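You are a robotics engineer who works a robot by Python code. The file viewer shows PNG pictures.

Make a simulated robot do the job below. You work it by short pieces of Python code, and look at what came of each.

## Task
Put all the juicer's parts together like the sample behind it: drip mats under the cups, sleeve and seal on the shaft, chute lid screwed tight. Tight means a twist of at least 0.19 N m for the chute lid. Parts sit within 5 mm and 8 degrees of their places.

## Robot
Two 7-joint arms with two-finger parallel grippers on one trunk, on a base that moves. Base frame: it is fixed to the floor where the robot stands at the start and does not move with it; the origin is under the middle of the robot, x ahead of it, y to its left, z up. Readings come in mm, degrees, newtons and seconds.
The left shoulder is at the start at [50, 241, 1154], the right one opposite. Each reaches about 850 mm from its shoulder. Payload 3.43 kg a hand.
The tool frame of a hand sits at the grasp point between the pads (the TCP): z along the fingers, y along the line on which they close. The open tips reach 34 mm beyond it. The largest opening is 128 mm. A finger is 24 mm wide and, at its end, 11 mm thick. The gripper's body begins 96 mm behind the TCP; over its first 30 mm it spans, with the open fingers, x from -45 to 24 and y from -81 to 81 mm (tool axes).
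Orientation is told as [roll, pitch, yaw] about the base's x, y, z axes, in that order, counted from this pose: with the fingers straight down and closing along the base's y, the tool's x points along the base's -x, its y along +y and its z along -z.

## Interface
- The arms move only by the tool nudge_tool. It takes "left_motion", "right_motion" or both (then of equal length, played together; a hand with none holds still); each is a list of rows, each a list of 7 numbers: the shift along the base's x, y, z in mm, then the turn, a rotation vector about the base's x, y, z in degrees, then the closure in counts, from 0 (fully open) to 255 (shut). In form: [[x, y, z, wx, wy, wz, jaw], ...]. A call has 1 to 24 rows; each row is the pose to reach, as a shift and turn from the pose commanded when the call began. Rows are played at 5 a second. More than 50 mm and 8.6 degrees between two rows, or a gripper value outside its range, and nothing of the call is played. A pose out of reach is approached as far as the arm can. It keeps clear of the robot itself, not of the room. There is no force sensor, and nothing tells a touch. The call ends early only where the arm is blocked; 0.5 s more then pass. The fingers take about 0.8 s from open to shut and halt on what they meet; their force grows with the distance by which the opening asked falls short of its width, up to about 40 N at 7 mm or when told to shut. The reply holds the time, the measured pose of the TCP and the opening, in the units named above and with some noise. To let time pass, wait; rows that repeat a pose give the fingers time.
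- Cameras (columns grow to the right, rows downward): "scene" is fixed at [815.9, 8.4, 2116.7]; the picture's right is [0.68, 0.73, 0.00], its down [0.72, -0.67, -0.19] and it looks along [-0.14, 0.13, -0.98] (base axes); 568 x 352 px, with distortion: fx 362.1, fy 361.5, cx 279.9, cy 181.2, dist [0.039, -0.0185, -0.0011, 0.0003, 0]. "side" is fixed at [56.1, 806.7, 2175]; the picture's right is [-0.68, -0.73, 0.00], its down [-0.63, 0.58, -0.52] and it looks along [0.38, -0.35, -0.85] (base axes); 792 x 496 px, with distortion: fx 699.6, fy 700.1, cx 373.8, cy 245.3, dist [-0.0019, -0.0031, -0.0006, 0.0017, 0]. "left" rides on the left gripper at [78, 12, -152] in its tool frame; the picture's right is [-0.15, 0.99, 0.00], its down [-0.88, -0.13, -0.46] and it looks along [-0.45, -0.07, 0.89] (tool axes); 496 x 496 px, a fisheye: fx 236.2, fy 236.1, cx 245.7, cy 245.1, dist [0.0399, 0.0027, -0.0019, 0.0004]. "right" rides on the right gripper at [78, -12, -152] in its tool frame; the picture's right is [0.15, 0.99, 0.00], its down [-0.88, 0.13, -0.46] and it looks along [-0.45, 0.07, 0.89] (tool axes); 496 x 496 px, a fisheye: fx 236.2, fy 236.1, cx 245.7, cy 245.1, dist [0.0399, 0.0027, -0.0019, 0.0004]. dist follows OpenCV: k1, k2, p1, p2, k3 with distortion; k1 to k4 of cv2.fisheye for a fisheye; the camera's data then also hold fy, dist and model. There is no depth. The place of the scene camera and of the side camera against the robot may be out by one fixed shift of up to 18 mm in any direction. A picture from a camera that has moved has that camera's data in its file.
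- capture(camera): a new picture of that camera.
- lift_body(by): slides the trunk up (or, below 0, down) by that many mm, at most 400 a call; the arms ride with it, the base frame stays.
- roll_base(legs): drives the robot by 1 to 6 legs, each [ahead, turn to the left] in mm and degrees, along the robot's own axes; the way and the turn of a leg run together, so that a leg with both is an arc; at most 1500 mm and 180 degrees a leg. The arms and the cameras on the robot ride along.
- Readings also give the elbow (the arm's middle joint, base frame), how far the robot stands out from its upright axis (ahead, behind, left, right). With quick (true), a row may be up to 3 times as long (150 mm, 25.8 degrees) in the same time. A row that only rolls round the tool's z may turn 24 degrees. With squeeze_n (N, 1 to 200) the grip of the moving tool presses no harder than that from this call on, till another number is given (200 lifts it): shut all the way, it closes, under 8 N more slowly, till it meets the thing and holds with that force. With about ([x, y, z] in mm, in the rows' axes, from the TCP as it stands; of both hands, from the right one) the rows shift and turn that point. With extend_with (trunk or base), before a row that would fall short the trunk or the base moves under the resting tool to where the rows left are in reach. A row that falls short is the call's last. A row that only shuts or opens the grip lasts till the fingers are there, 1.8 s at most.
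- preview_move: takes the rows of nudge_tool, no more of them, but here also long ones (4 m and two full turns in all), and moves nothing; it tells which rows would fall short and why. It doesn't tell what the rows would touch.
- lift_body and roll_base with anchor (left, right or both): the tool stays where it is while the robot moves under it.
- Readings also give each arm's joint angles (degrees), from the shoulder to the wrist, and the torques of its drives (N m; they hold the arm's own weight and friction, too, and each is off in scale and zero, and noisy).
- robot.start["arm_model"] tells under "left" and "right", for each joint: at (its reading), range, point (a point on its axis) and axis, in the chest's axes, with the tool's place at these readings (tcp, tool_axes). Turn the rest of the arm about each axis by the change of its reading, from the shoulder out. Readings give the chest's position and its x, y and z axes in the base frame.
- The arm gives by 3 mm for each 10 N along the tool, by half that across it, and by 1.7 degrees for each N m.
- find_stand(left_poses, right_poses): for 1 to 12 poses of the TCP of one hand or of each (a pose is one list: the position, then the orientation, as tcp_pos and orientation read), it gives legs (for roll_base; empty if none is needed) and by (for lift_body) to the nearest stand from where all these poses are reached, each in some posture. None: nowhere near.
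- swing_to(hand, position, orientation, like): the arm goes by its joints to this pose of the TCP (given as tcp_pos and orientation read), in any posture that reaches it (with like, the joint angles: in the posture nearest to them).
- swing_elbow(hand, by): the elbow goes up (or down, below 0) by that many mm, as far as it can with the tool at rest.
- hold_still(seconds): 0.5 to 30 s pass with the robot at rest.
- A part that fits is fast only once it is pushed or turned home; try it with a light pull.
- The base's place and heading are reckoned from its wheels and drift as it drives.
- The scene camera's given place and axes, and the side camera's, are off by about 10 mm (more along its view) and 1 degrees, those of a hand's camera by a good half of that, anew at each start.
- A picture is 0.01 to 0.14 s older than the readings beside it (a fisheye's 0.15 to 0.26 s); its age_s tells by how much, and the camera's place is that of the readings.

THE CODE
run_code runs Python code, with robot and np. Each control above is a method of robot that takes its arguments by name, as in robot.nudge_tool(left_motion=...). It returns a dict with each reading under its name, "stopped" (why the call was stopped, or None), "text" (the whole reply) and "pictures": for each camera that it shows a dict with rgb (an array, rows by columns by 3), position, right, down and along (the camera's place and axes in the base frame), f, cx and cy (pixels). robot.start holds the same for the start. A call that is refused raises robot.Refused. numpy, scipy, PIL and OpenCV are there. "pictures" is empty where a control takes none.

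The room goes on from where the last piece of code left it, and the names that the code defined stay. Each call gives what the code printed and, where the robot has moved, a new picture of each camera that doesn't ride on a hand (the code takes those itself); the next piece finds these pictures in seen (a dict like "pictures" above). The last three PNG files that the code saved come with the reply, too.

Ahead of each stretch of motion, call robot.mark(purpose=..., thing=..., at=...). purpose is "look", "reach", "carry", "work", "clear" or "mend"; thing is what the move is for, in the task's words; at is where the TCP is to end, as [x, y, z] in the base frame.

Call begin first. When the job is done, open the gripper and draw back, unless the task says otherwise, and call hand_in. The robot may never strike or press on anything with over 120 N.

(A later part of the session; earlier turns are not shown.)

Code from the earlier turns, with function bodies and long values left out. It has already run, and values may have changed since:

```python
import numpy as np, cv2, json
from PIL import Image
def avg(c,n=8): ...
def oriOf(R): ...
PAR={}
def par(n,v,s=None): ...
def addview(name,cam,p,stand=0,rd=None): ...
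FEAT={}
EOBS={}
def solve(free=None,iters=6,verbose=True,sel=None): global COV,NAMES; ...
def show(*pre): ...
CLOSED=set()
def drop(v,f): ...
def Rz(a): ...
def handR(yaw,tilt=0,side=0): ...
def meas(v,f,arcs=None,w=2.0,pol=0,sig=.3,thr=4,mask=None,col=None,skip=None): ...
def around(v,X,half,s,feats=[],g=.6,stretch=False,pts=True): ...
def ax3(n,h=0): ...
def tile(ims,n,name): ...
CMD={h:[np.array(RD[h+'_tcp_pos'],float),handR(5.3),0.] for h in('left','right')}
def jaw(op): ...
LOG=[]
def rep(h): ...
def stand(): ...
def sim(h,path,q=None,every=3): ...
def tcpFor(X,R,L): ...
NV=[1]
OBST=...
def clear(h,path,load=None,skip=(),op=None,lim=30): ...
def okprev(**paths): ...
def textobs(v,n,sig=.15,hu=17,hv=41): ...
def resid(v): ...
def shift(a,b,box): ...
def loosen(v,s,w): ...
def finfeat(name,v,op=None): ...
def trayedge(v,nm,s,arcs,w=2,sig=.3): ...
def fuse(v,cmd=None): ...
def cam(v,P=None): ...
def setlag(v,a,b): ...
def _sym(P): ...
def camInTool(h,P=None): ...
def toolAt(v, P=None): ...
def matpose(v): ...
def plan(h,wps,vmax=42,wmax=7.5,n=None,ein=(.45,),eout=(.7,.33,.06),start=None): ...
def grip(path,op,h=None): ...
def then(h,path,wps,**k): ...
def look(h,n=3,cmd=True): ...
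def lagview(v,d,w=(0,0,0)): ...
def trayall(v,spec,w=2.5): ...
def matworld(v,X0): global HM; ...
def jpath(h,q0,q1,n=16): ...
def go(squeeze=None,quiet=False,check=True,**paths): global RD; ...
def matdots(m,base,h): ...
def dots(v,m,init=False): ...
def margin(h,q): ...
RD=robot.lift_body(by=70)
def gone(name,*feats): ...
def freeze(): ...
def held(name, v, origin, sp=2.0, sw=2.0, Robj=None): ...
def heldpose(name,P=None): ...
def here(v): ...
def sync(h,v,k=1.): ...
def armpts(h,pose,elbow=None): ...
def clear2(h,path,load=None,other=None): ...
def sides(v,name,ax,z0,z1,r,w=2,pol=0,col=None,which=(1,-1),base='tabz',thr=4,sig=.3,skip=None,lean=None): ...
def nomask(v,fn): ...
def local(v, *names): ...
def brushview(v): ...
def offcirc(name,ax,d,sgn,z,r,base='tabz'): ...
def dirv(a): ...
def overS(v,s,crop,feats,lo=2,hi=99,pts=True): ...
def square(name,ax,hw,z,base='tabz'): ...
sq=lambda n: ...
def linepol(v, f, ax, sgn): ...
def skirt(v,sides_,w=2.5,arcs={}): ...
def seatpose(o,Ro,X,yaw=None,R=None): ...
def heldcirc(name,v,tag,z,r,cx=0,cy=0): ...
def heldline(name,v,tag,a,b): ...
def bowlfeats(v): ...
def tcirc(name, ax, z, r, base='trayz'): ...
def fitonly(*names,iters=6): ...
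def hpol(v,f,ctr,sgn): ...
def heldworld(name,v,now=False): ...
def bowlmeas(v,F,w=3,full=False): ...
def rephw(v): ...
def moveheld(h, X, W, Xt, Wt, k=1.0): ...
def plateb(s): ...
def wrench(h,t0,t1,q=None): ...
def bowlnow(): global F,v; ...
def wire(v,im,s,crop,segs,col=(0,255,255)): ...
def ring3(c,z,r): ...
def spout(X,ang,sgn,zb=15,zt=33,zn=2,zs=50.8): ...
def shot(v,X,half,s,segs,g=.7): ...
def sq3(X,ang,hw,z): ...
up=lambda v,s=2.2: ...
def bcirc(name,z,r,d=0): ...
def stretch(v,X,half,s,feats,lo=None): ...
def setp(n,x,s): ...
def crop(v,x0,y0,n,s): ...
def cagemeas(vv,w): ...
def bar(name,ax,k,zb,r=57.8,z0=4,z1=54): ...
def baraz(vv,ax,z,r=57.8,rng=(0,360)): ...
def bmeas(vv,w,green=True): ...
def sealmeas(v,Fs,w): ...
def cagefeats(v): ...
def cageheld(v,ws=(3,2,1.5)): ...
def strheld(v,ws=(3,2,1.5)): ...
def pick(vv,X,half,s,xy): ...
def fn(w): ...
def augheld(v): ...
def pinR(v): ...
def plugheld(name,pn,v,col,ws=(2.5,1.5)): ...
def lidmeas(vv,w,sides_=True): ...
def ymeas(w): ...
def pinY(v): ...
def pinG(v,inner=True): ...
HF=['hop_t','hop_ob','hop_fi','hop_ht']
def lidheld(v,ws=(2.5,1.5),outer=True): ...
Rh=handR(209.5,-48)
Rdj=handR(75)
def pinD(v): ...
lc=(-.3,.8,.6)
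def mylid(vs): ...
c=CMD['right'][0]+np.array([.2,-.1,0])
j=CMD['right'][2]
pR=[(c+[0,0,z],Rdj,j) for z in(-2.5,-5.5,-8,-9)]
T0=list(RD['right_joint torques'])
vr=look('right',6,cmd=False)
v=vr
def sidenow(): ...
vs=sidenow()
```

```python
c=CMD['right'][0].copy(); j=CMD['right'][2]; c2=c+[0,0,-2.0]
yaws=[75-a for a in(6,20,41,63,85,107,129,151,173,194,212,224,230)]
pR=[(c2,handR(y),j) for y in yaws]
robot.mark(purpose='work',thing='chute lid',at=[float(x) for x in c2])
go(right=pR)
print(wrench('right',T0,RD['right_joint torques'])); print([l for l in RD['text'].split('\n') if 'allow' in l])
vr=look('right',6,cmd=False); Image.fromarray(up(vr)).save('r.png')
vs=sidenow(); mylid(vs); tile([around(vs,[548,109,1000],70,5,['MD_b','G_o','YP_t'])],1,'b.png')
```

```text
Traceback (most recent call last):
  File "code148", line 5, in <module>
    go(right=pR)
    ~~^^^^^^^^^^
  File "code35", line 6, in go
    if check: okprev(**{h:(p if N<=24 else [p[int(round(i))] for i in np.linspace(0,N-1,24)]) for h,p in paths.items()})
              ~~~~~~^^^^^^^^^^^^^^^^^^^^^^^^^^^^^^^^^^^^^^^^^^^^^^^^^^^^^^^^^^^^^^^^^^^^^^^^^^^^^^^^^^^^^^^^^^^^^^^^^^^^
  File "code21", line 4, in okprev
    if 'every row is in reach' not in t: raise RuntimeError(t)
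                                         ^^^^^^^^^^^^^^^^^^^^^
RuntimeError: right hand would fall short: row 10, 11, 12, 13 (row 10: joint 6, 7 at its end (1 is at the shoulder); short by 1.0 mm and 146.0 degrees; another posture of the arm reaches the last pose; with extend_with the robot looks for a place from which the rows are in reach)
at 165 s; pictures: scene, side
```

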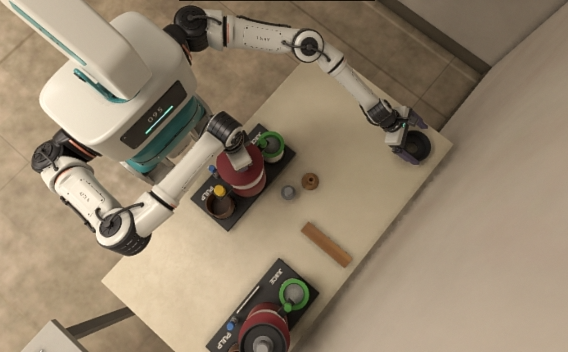

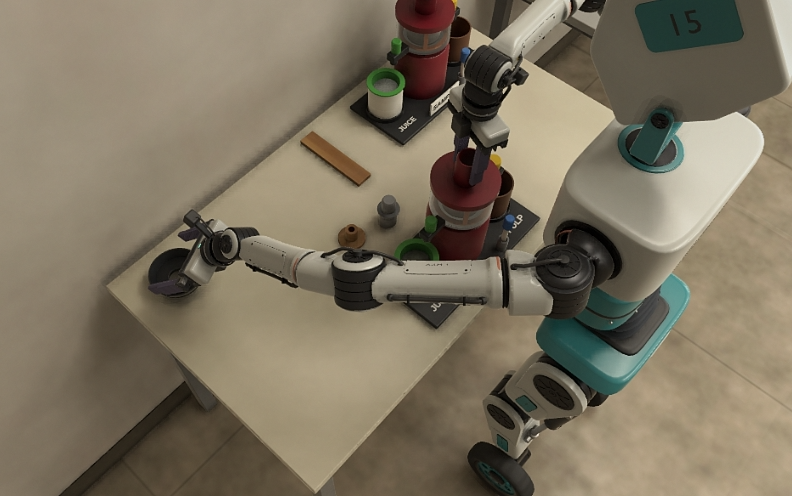

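```python
def roll(angles,dz=0,jaws=None,squeeze=None,h='right'):
    global RD
    p,R,j=CMD[h]; jaws=jaws or [j]*len(angles); dz=np.broadcast_to(dz,len(angles))
    rws=[[0.,0.,float(z),0.,0.,float(-a),float(round(jj,1))] for a,z,jj in zip(angles,dz,jaws)]
    t=robot.preview_move(**{h+'_motion':rws})['text']
    if 'every row is in reach' not in t: raise RuntimeError(t)
    kw={h+'_motion':rws}
    if squeeze: kw['squeeze_n']=squeeze
    r=robot.nudge_tool(**kw); RD=r; LOG.append(r['text']); CMD[h]=[p+[0,0,dz[-1]],Rz(-angles[-1])@R,jaws[-1]]
    print('stopped',r['stopped'],[l for l in r['text'].split('\n') if not l.startswith(('clock','left_','right_','trunk travel','robot x','stands out','chest','left joints'))]); rep(h)
robot.mark(purpose='work',thing='chute lid',at=[float(x) for x in c2])
roll([6,20,41,63,85,107,129,151,173,194,212,224,230],-2.0)
print(wrench('right',T0,RD['right_joint torques']))
vr=look('right',6,cmd=False); Image.fromarray(up(vr)).save('r.png')
vs=sidenow(); mylid(vs); tile([around(vs,[548,109,1000],70,5,['MD_b','G_o','YP_t'])],1,'b.png')
```

```text
stopped None ["right joints allow a turn about the tool's z of: [60.0, -240.0]"]
right t 168.2 pos [ 547.2  108.3 1108.9] err [ 0.4 -0.2 -0.4] [ 0.  -0.1 -0. ] open 49.1 q [145.9, -8.5, -123.6, 94.5, -27.0, 61.5, 47.2] elbow [460.6, -147.4, 1470.4] tq [10.05, 6.76, 2.74, -3.36, 0.38, -0.34, -0.03] chest [209.5, 8.6, 1227.6]
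[-9.57  3.86  2.69 -1.38 -2.41  0.  ]
right95 tool-cmd [ 0.55  0.37 -0.09] [ 0.06 -0.07  0.01]
MD_x=548.4(0.4) MD_y=108.6(0.5) MD_b_h=233.8(1.0)
my lid bottom z 1035.4
at 168 s; pictures: scene, side, r.png, b.png
```

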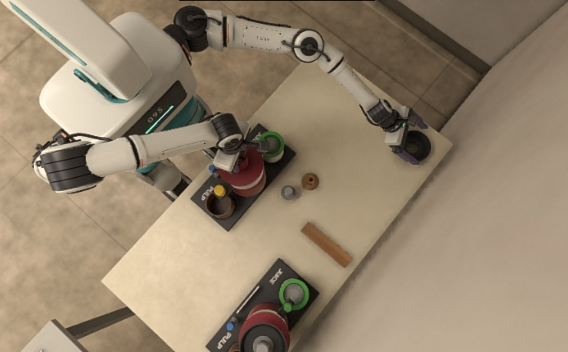

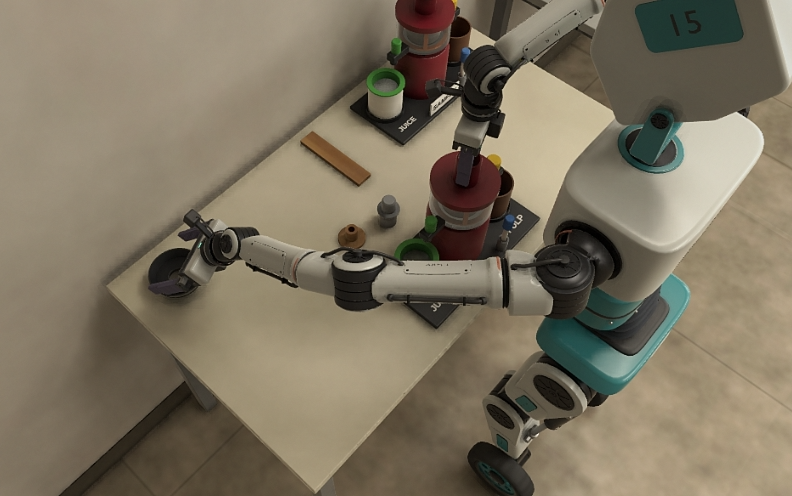

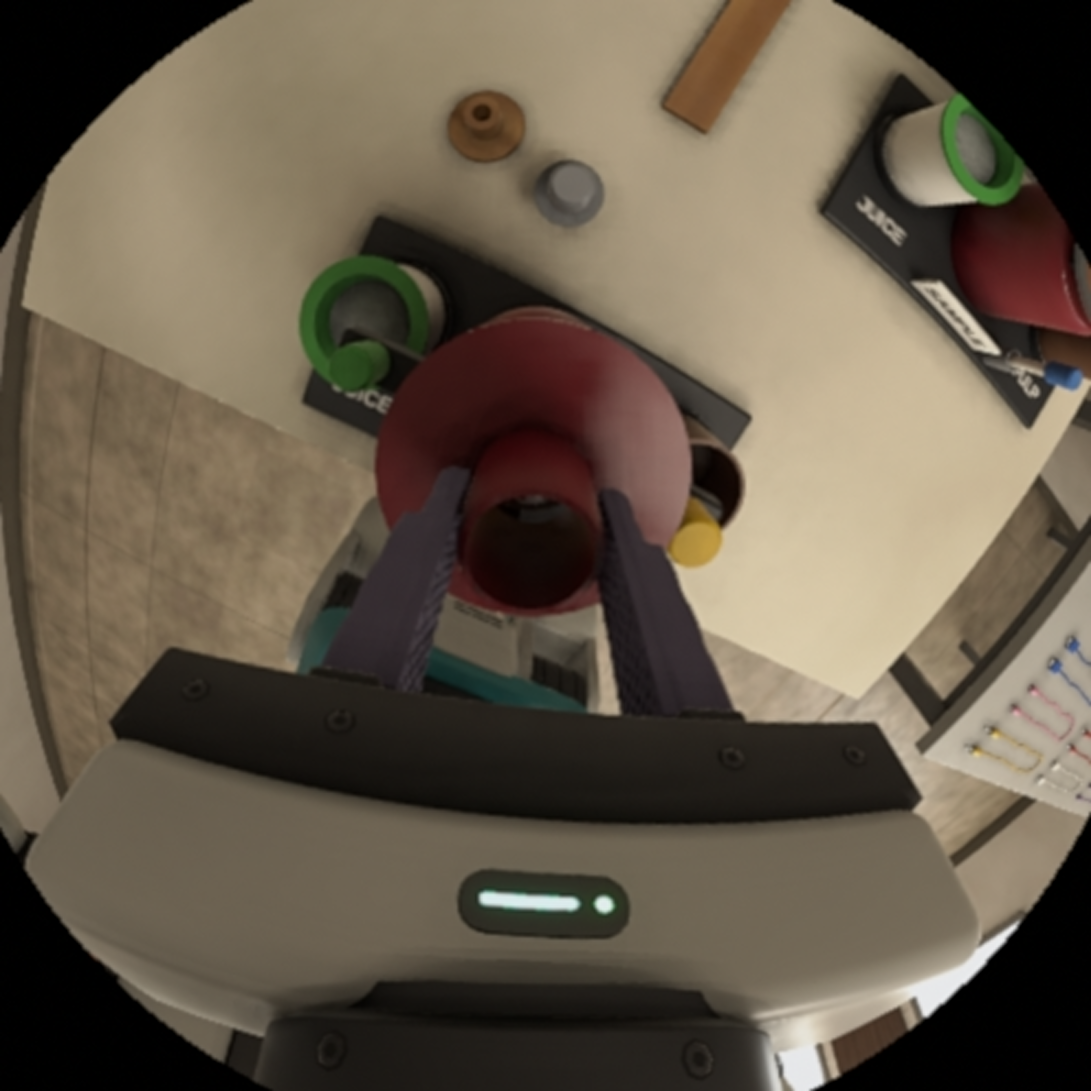

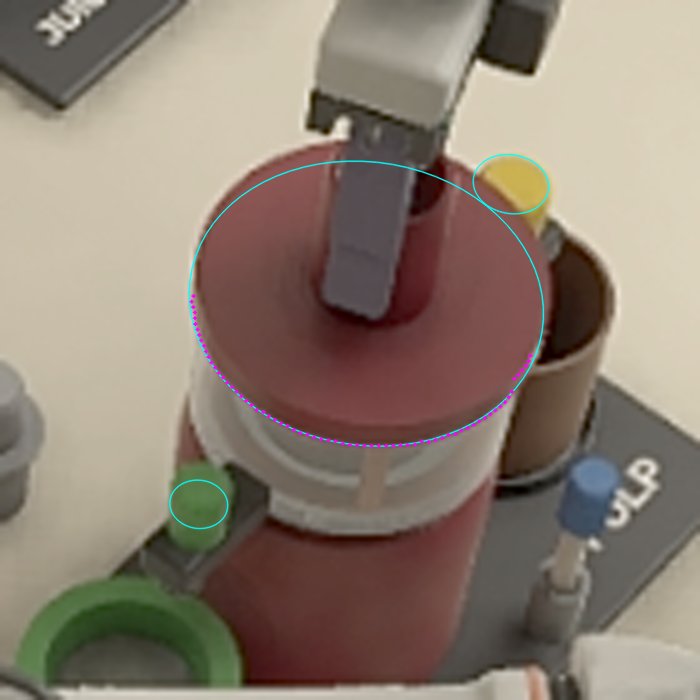

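```python
robot.mark(purpose='work',thing='chute lid',at=[float(x) for x in CMD['right'][0]+[0,0,-.8]])
roll([8,20,32,42,48,50],-.8)
print(RD['right_joint torques'],RD['right_orientation'],oriOf(CMD['right'][1]))
vs=sidenow(); mylid(vs); tile([around(vs,[548,109,1000],70,5,['MD_b','G_o','YP_t'])],1,'b.png')
```

```text
stopped None ["right joints allow a turn about the tool's z of: [60.0, -300.0]"]
right t 169.6 pos [ 547.3  109.2 1108.5] err [0.5 0.7 0. ] [ 0.1 -0.  -0.1] open 49.1 q [146.1, -8.8, -124.0, 94.5, -26.5, 61.2, 96.7] elbow [456.0, -148.2, 1473.3] tq [10.27, 7.7, 2.12, -3.98, 0.23, 0.04, 0.09] chest [209.4, 8.9, 1227.9]
[10.27, 7.7, 2.12, -3.98, 0.23, 0.04, 0.09] [-0.1, 0.0, 154.9] [  0.   0. 155.]
MD_x=548.4(0.4) MD_y=108.9(0.5) MD_b_h=234.1(1.0)
my lid bottom z 1035.7
at 170 s; pictures: scene, side, b.png
```

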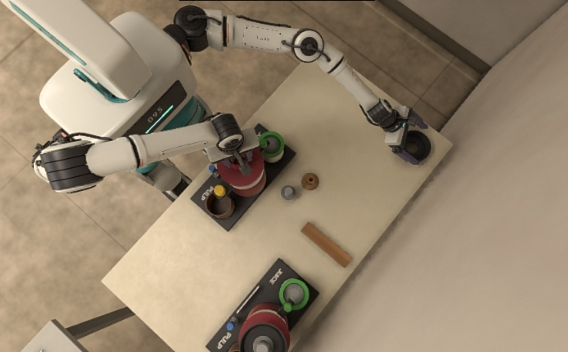

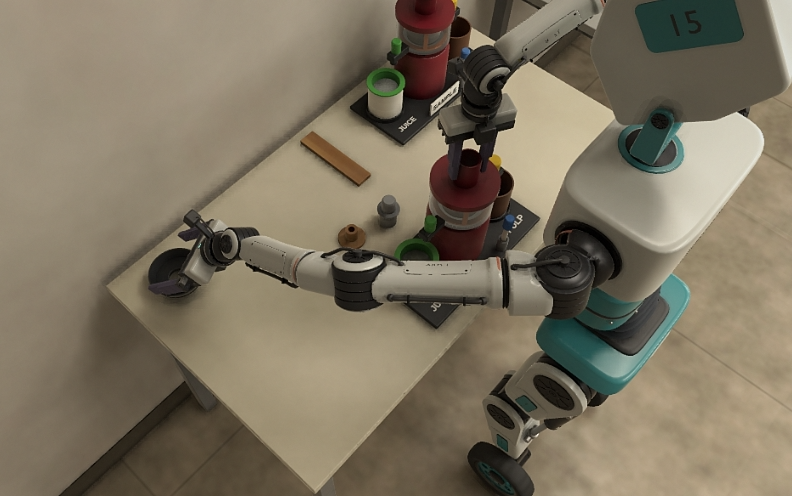

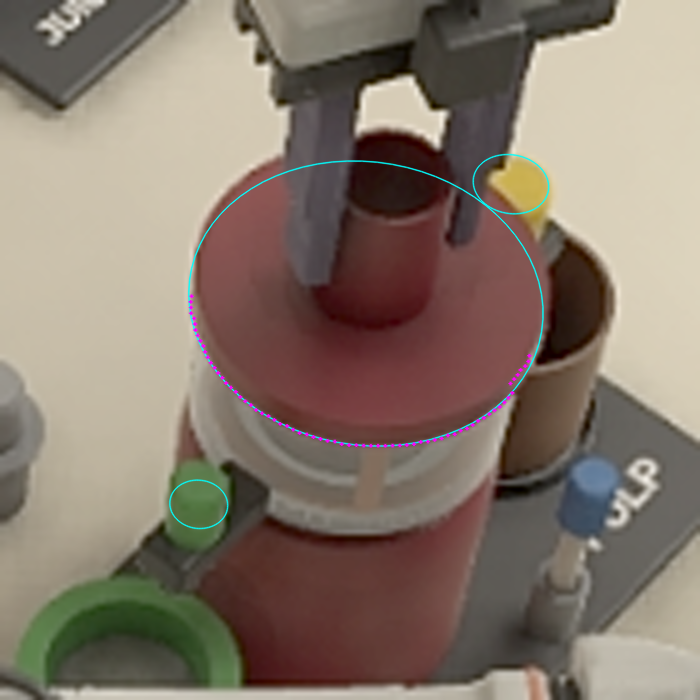

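```python
r=robot.capture(camera='scene'); print(r.keys())
r=robot.preview_move(right_motion=[[0,0,0,0,0,-5,CMD['right'][2]]]); print(r.keys())
import re
vals=[float(re.search(r'right_joint torques[^\[]*\[([^\]]*)\]',t).group(1).split(',')[-1]) for t in LOG[-45:] if 'right_joint torques' in t]
print(vals,np.mean(vals[:-1]),np.std(vals[:-1]))
```

```text
dict_keys(['stopped', 'text', 'taken', 'pictures'])
dict_keys(['stopped', 'text', 'every row is in reach', 'pictures'])
[0.02, 0.02, 0.02, 0.01, 0.03, 0.02, 0.02, 0.05, 0.0, 0.0, 0.04, 0.05, 0.01, -0.02, -0.02, 0.05, 0.05, 0.0, 0.0, 0.01, 0.04, 0.03, 0.06, 0.03, 0.01, -0.01, 0.02, 0.03, -0.02, -0.02, 0.02, 0.01, 0.05, 0.06, 0.03, -0.02, 0.07, -0.01, 0.01, 0.02, 0.04, -0.01, -0.01, -0.03, 0.09] 0.017272727272727273 0.025168851272558412
at 170 s; pictures: scene, side
```

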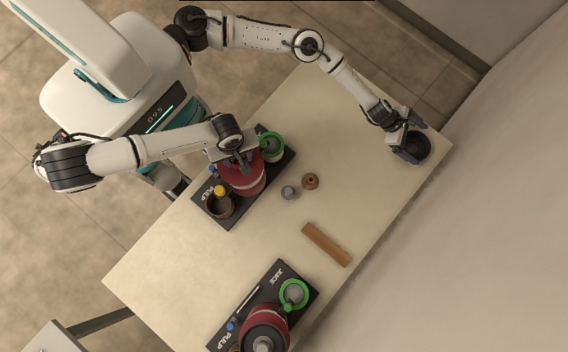

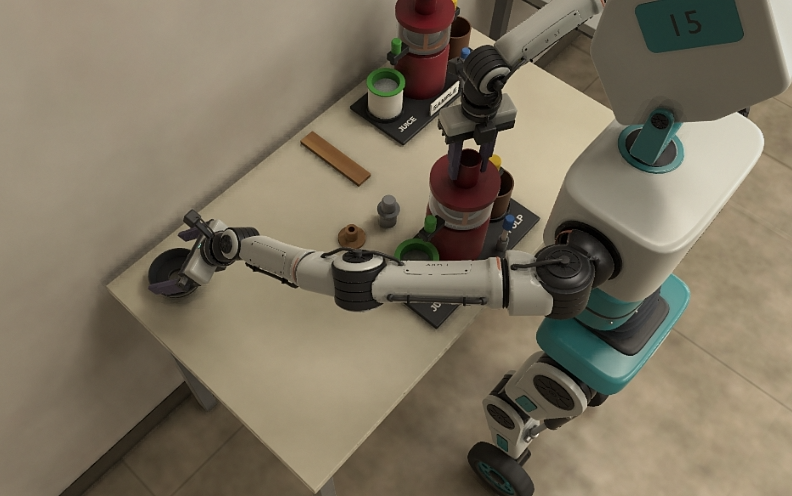

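```python
robot.mark(purpose='work',thing='chute lid',at=[float(x) for x in CMD['right'][0]])
roll([6,13,19,22],0)
print(RD['right_joint torques'],RD['right_orientation'],oriOf(CMD['right'][1]))
vs=sidenow(); mylid(vs); tile([around(vs,[548,109,1000],70,5,['MD_b','G_o','YP_t'])],1,'b.png')
```

```text
stopped None ["right joints allow a turn about the tool's z of: [60.0, -320.0]"]
right t 170.6 pos [ 547.5  109.2 1108.3] err [ 0.7  0.7 -0.2] [ 0.1 -0.   0.2] open 49.1 q [145.7, -8.6, -123.7, 94.6, -27.2, 61.3, 119.2] elbow [455.7, -145.5, 1475.6] tq [10.62, 6.38, 1.84, -3.23, 0.25, 0.57, 0.05] chest [210.6, 9.2, 1227.2]
[10.62, 6.38, 1.84, -3.23, 0.25, 0.57, 0.05] [-0.1, -0.1, 133.2] [  0.   0. 133.]
MD_x=548.5(0.4) MD_y=109.0(0.5) MD_b_h=233.9(1.0)
my lid bottom z 1035.5
at 171 s; pictures: scene, side, b.png
```

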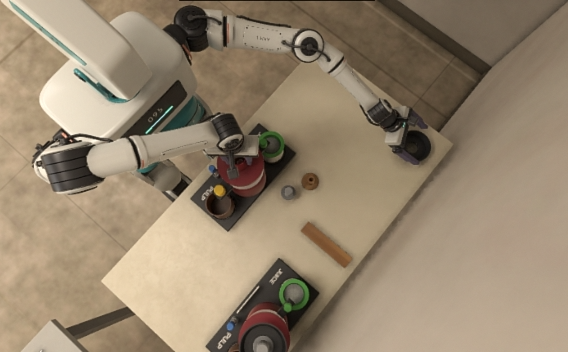

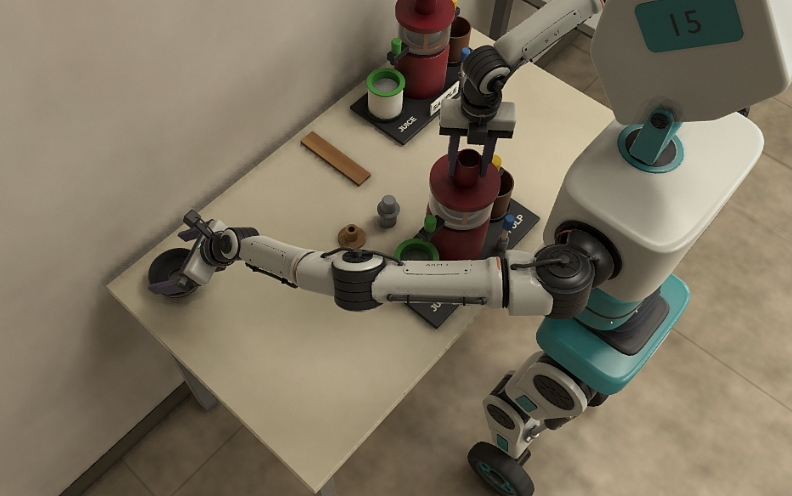

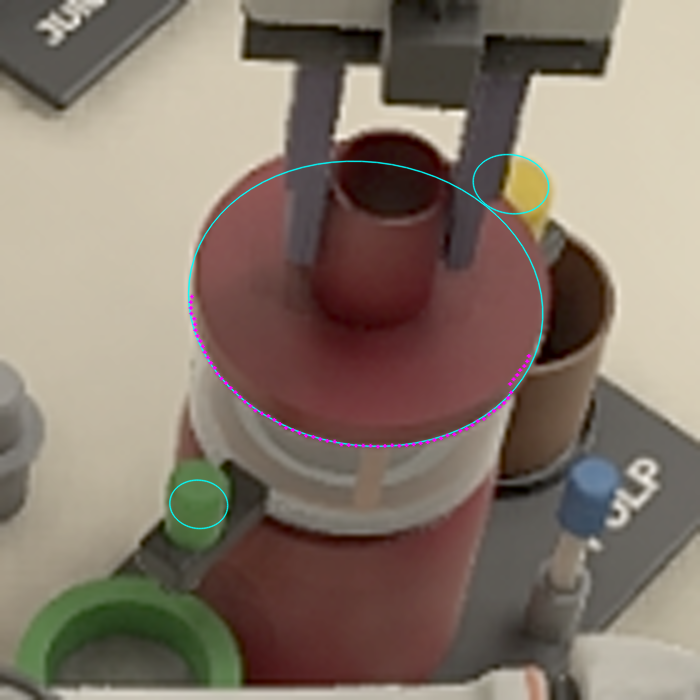

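```python
robot.mark(purpose='work',thing='chute lid',at=[float(x) for x in CMD['right'][0]+[0,0,-.6]])
roll([8,19,30,39,44,46],-.6)
print(RD['right_joint torques'],RD['right_orientation'],oriOf(CMD['right'][1]))
vs=sidenow(); mylid(vs); tile([around(vs,[548,109,1000],70,5,['MD_b','G_o','YP_t'])],1,'b.png')
```

```text
stopped None ["right joints allow a turn about the tool's z of: [20.0, -360.0]"]
right t 172.0 pos [ 549.4  108.6 1108.7] err [2.6 0.1 0.8] [ 0.1 -0.1  0.3] open 49.1 q [151.5, -12.7, -129.3, 94.5, -16.8, 58.6, 157.2] elbow [426.6, -129.9, 1485.7] tq [9.92, 7.08, 1.04, -3.26, 0.45, 0.78, 0.22] chest [210.1, 8.4, 1226.3]
[9.92, 7.08, 1.04, -3.26, 0.45, 0.78, 0.22] [-0.1, -0.1, 87.3] [ 0.  0. 87.]
MD_x=548.6(0.4) MD_y=108.9(0.5) MD_b_h=233.0(1.0)
my lid bottom z 1034.7
at 172 s; pictures: scene, side, b.png
```

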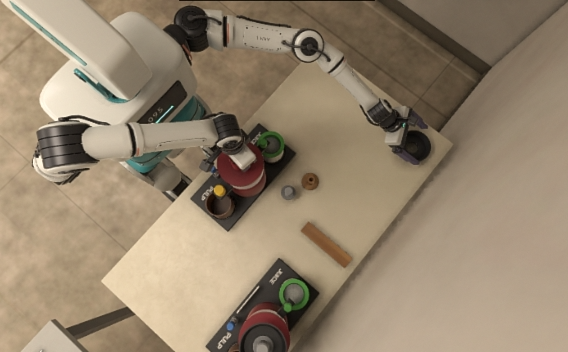

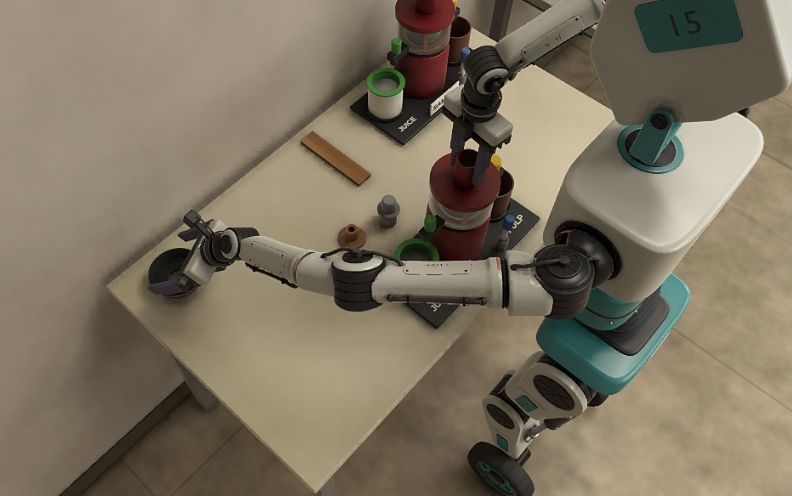

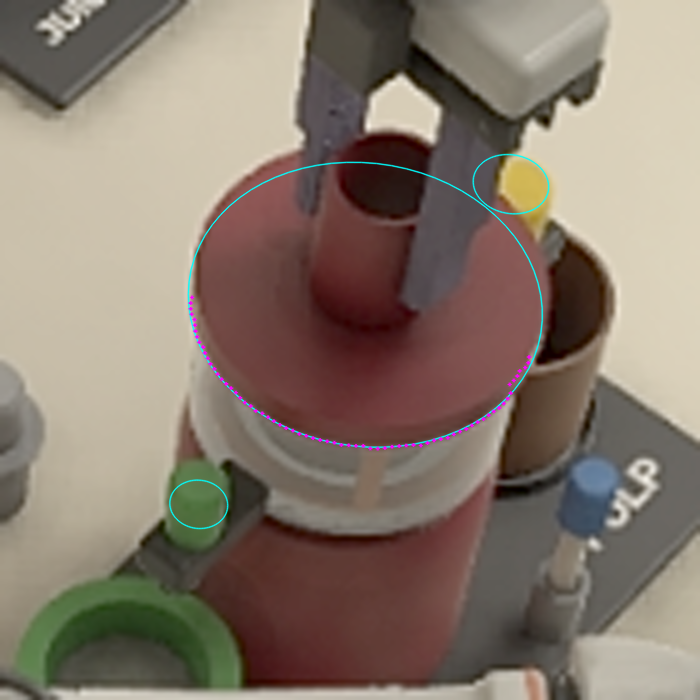

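```python
robot.mark(purpose='work',thing='chute lid',at=[float(x) for x in CMD['right'][0]])
roll([4,9,12],0,squeeze=30)
print(RD['right_joint torques'],RD['right_orientation'],oriOf(CMD['right'][1]))
vs=sidenow(); mylid(vs); tile([around(vs,[548,109,1000],70,5,['MD_b','G_o','YP_t'])],1,'b.png')
vr=look('right',6,cmd=False); Image.fromarray(up(vr)).save('r.png')
```

```text
stopped None ["right joints allow a turn about the tool's z of: [10.0, -360.0]"]
right t 172.8 pos [ 549.1  108.6 1108.7] err [2.3 0.1 0.8] [ 0.  -0.2  0.5] open 49.1 q [153.6, -14.4, -131.3, 94.7, -12.9, 57.8, 166.1] elbow [415.0, -119.8, 1489.3] tq [9.55, 7.92, 0.27, -3.14, 0.46, 0.76, 0.26] chest [210.1, 8.4, 1226.3]
[9.55, 7.92, 0.27, -3.14, 0.46, 0.76, 0.26] [-0.2, -0.1, 75.5] [ 0.  0. 75.]
MD_x=548.5(0.4) MD_y=108.8(0.5) MD_b_h=232.9(1.0)
my lid bottom z 1034.6
right101 tool-cmd [1.89 0.1  0.63] [ 0.1  -0.24  0.52]
at 173 s; pictures: scene, side, b.png, r.png
```

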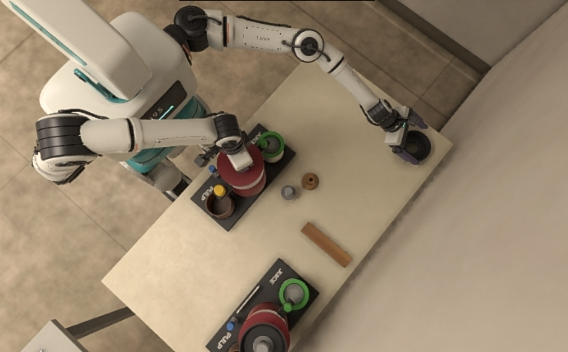

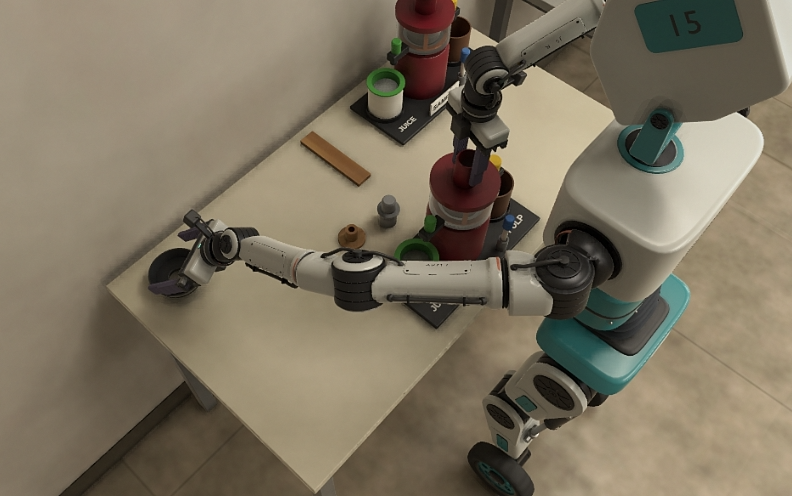

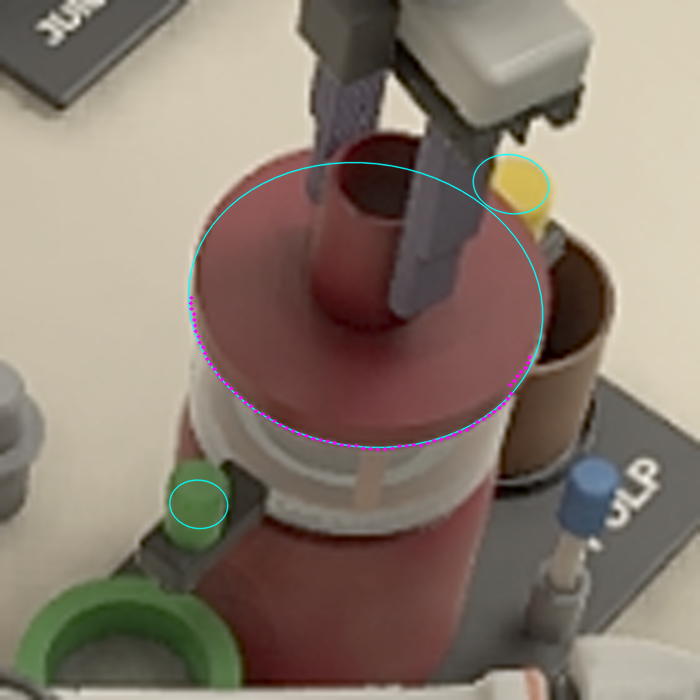

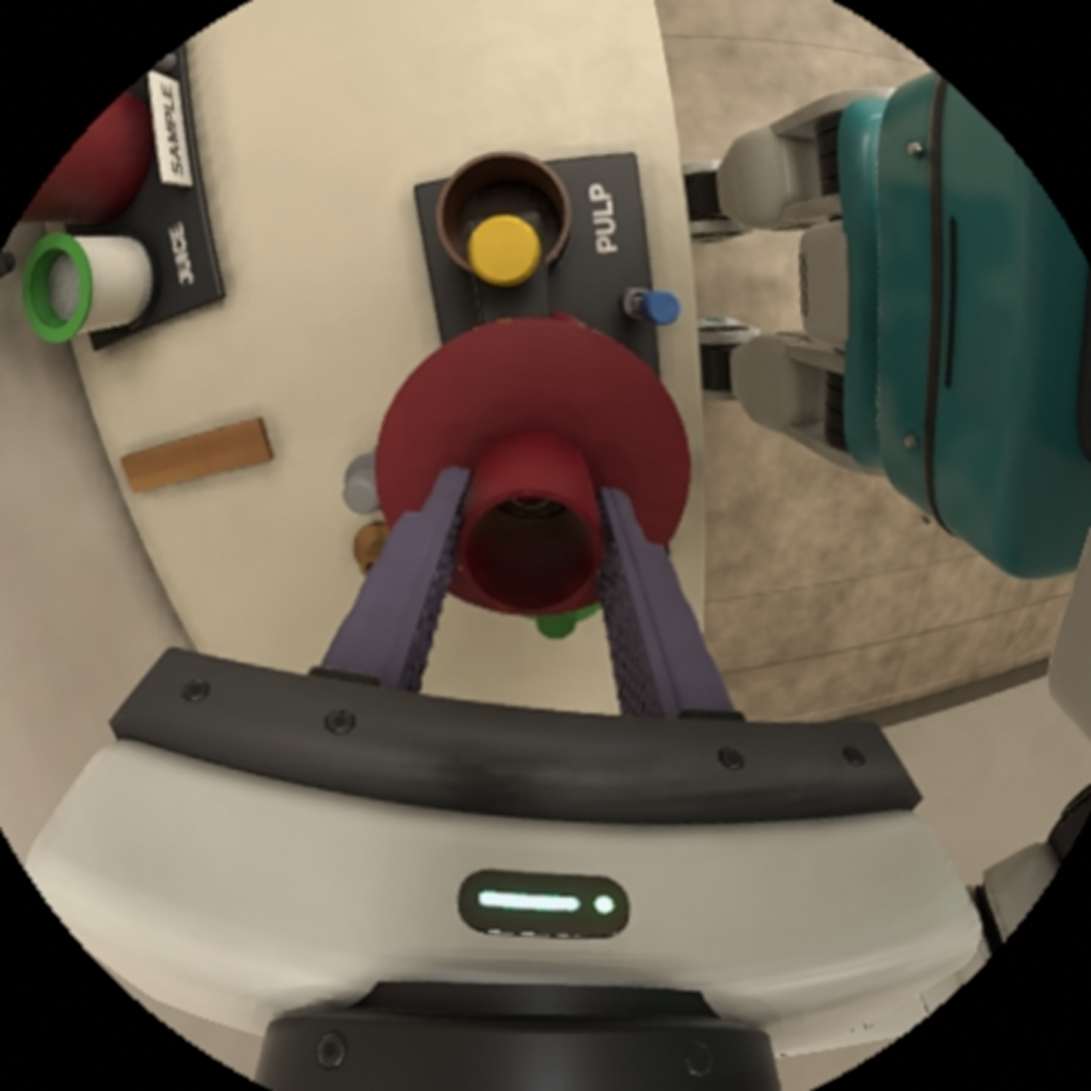

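```python
robot.mark(purpose='work',thing='chute lid',at=[float(x) for x in CMD['right'][0]])
roll([2,5.5,8],0,squeeze=200)
print(RD['right_joint torques'],RD['right_orientation'],oriOf(CMD['right'][1]))
vs=sidenow(); mylid(vs); tile([around(vs,[548,109,1000],70,5,['MD_b','G_o','YP_t'])],1,'b.png')
vr=look('right',6,cmd=False)
```

```text
stopped None ["right joints allow a turn about the tool's z of: [0.0, -360.0]"]
right t 173.6 pos [ 546.7  109.2 1108. ] err [-0.1  0.7  0.1] [ 0.1 -0.3  1.7] open 49.6 q [154.9, -15.4, -132.4, 94.9, -10.6, 57.3, 171.3] elbow [408.1, -117.9, 1484.8] tq [9.38, 7.51, 0.55, -3.41, 1.08, 0.38, 0.52] chest [210.1, 8.0, 1226.3]
[9.38, 7.51, 0.55, -3.41, 1.08, 0.38, 0.52] [-0.2, -0.2, 68.7] [ 0.  0. 67.]
MD_x=549.0(0.4) MD_y=109.1(0.5) MD_b_h=232.3(1.0)
my lid bottom z 1034.0
right103 tool-cmd [0.34 0.41 0.43] [ 0.09 -0.32  1.62]
at 174 s; pictures: scene, side, b.png
```

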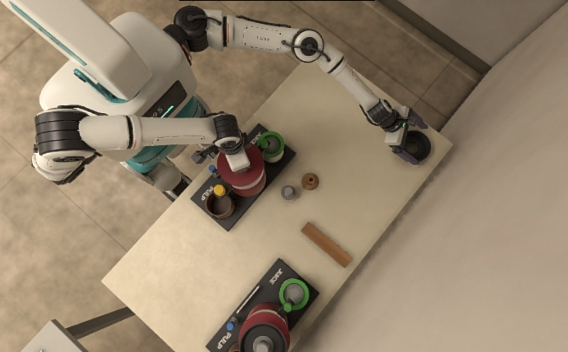

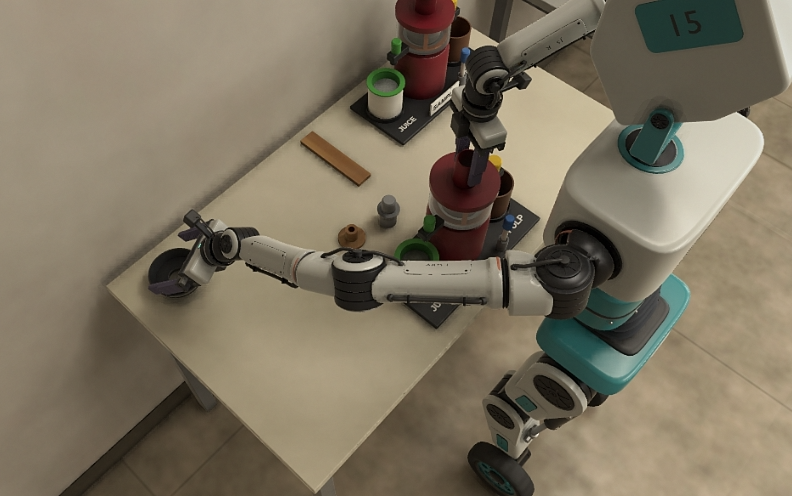

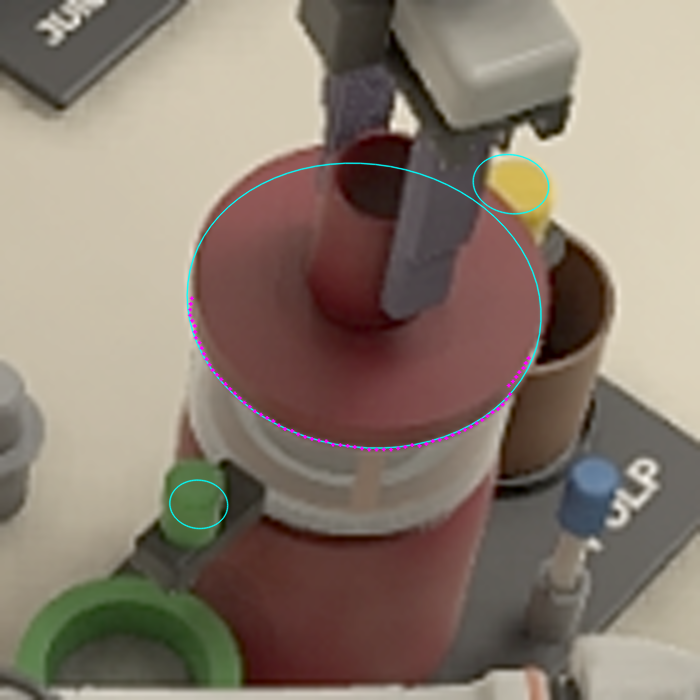

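```python
vl=look('left',6); v=vl; print(RD['left_opening'],RD['left_tcp_pos'])
for w in(3,2,1.5):
    meas(v,'hop_t',None,w,pol=1); meas(v,'hop_ht',[(-80,80)],w,pol=-1,thr=1.5)
    solve(free=lambda n:n.startswith(('hop',v+'_')),sel=lambda a,f:a==v or f.startswith('hop'),verbose=False)
show('hop'); resid(v); pl,Rl_=here(v); off=pl-CMD['left'][0]; print(off,Rl_.T@(ax3('hopper',PAR['hop_t_h'])-pl))
Image.fromarray(around(v,ax3('hopper',30),90,5,HF,g=.5)).save('a.png')
OBST['lidJ']=('J',232,247,71); OBST['chuteJ']=('J',240,312,25)
c=CMD['right'][0].copy(); Rq=CMD['right'][1]
pA=[(c,Rz(1.6)@Rq,CMD['right'][2])]; pA=grip(pA,68)
Ppk=np.array([560,-170,1185.]); Rpk=handR(150)
pA=then('right',pA,[(c+[0,0,48],handR(70),jaw(70)),(c+[3,-50,78],handR(88)),(Ppk,Rpk,jaw(70))])
print(len(pA)); clear('right',pA[2:],op=68); sim('right',pA,every=4); okprev(right=pA)
t_,Rc_=camInTool('right',PAR); d=Rc_@(Rpk.T@(np.array([548.6,109,1113])-Ppk)-t_); print(d,np.degrees(np.arctan2(np.hypot(*d[:2]),d[2])))
```

```text
left104 tool-cmd [ 1.44 -2.32 -2.8 ] [ 0.05  0.06 -0.09]
125.7 [878.5, 614.3, 890.3]
hopper_x=888.0(0.2) hopper_y=622.4(0.1) hop_t_h=40.0(0.2) hop_t_r=59.2(0.1) hop_ob_h=12.6(0.3) hop_ob_r=50.2(0.3) hop_f_h=17.7(0.2) hop_fi_r=50.4(0.3) hop_h_r=21.2(0.1)
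hop_t 64 0.02 0.12; hop_ht 3 -0.16 0.31; 
[ 2.1448657  -1.95873759 -2.51572737] [-28.72481334  -2.75173912  41.11649696]
17
clear 15 rows {'finger/chuteJ': (7.8, 0.7)}
0 [ 547.  109. 1108.] [ 158  -18 -135   94   -4   57  166] 0.0 elbow [ 395. -106. 1489.]
4 [ 548.   87. 1179.] [ 159   -9 -130   92  -11   69  160] 0.0 elbow [ 397. -156. 1506.]
8 [ 553.   -5. 1186.] [ 148   17 -117  105  -37   76  146] 0.0 elbow [ 455. -283. 1478.]
12 [ 558. -110. 1185.] [ 138   40 -106  116  -51   90  121] 0.0 elbow [ 469. -397. 1407.]
16 [ 560. -170. 1185.] [ 140   51 -108  119  -53   95  100] 0.0 elbow [ 442. -444. 1382.]
[-258.70520457   70.74575614  289.04469327] 42.85816991383535
at 174 s; pictures: scene, side, a.png
```

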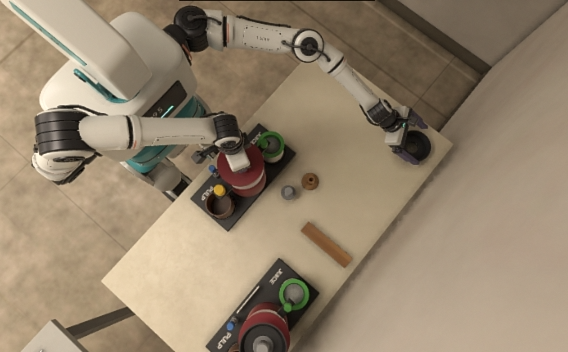

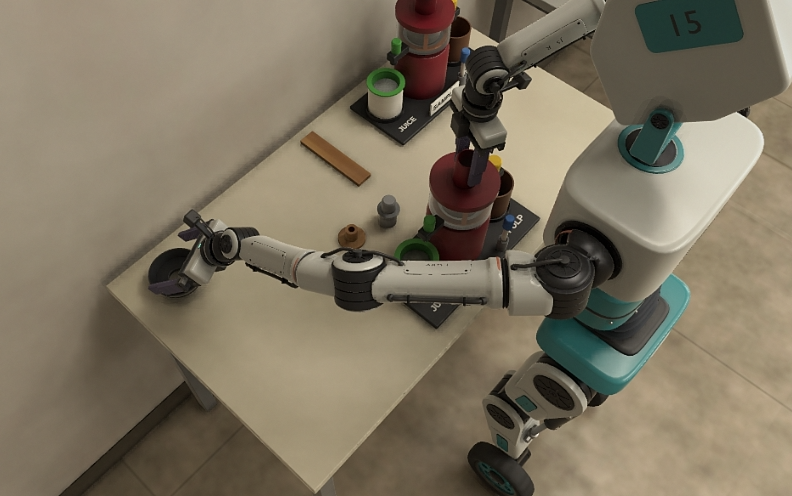

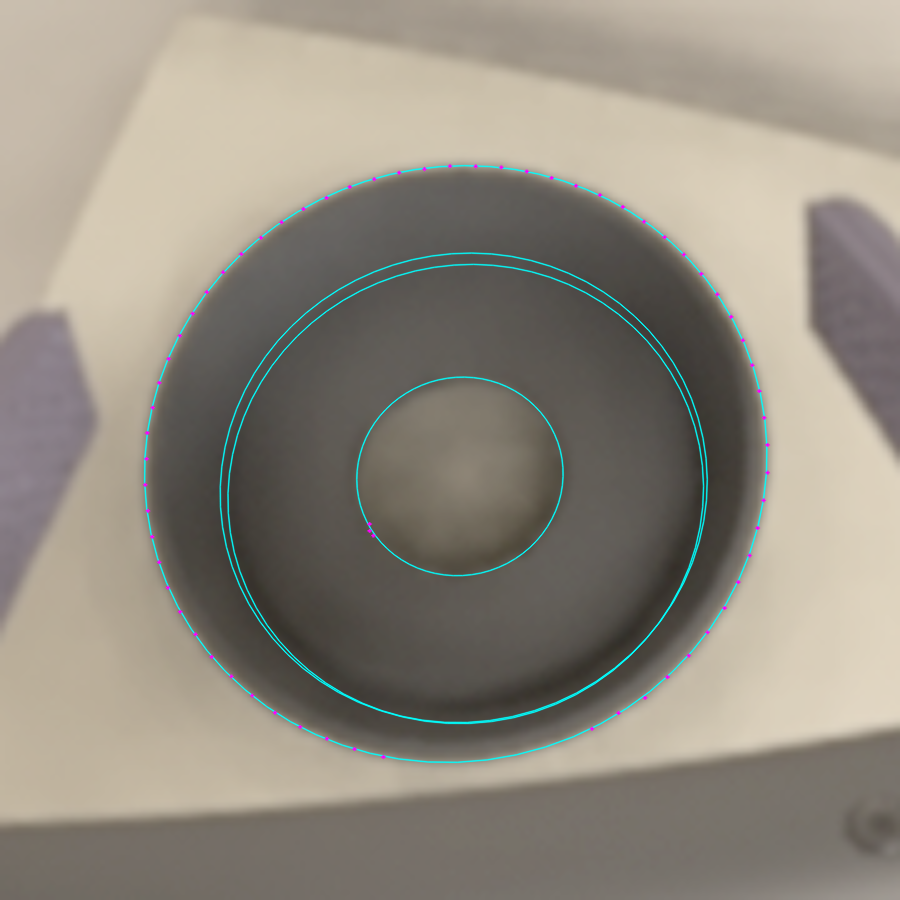

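```python
pA=[(c,Rz(1.6)@Rq,CMD['right'][2])]; pA=grip(pA,68); Rpk=handR(128)
pA=then('right',pA,[(c+[0,0,48],handR(70),jaw(70)),(c+[3,-50,78],handR(85)),(Ppk,Rpk,jaw(70))],eout=(.7,.3))
d=Rc_@(Rpk.T@(np.array([548.6,109,1113])-Ppk)-t_); print(len(pA),d,np.degrees(np.arctan2(np.hypot(*d[:2]),d[2])))
Pgh=tcpFor(ax3('hopper',PAR['hop_t_h']),Rh,[0,-.3,17])-off*.8
cl=CMD['left'][0]; pL=plan('left',[(np.r_[Pgh[:2],cl[2]-10],Rh,0),(Pgh,Rh,0)],vmax=10,ein=(.5,),eout=(.7,.35,.1))
print(len(pL),Pgh)
robot.mark(purpose='clear',thing='chute lid',at=[float(x) for x in Ppk])
go(right=pA,left=[tuple(CMD['left'])]*(len(pA)-len(pL)-1)+pL)
vl=look('left',6); vr=look('right',6); v=vl
for w in(2,1.5): meas(v,'hop_t',None,w,pol=1); local(v)
pl,Rl_=here(v); print(Rl_.T@(ax3('hopper',PAR['hop_t_h'])-pl))
Image.fromarray(around(v,ax3('hopper',30),110,4,HF,g=.5)).save('a.png'); Image.fromarray(up(vr)).save('r.png')
```

```text
13 [-197.54576196  148.27722855  329.08820575] 36.89070768924143
7 [875.47849053 617.50020316 855.08957565]
right t 177.0 pos [ 560.2 -171.5 1184.1] err [ 0.2 -1.5 -0.9] [0.  0.  0.1] open 70.8 q [149.3, 49.0, -119.6, 119.2, -49.9, 89.6, 117.1] elbow [420.4, -435.6, 1410.4] tq [9.0, -4.51, 4.14, -3.25, 0.0, 0.14, 0.05] chest [210.3, 9.8, 1228.2]
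left t 177.0 pos [875.  618.3 854.8] err [-0.5  0.8 -0.3] [ 0.1  0.  -0.2] open 125.7 q [75.0, 36.5, -118.8, 31.0, -100.8, 17.4, 46.9] elbow [472.8, 447.3, 1152.4] tq [15.99, 2.21, 2.19, -3.32, -0.17, -0.52, -0.01] chest [210.3, 9.8, 1228.2]
left105 tool-cmd [-1.34  0.57  0.05] [ 0.05  0.07 -0.09]
right106 tool-cmd [ 0.71 -0.44 -0.57] [ 0.05 -0.    0.07]
[-1.24163949  1.9073054  18.49670415]
at 177 s; pictures: scene, side, a.png, r.png
```

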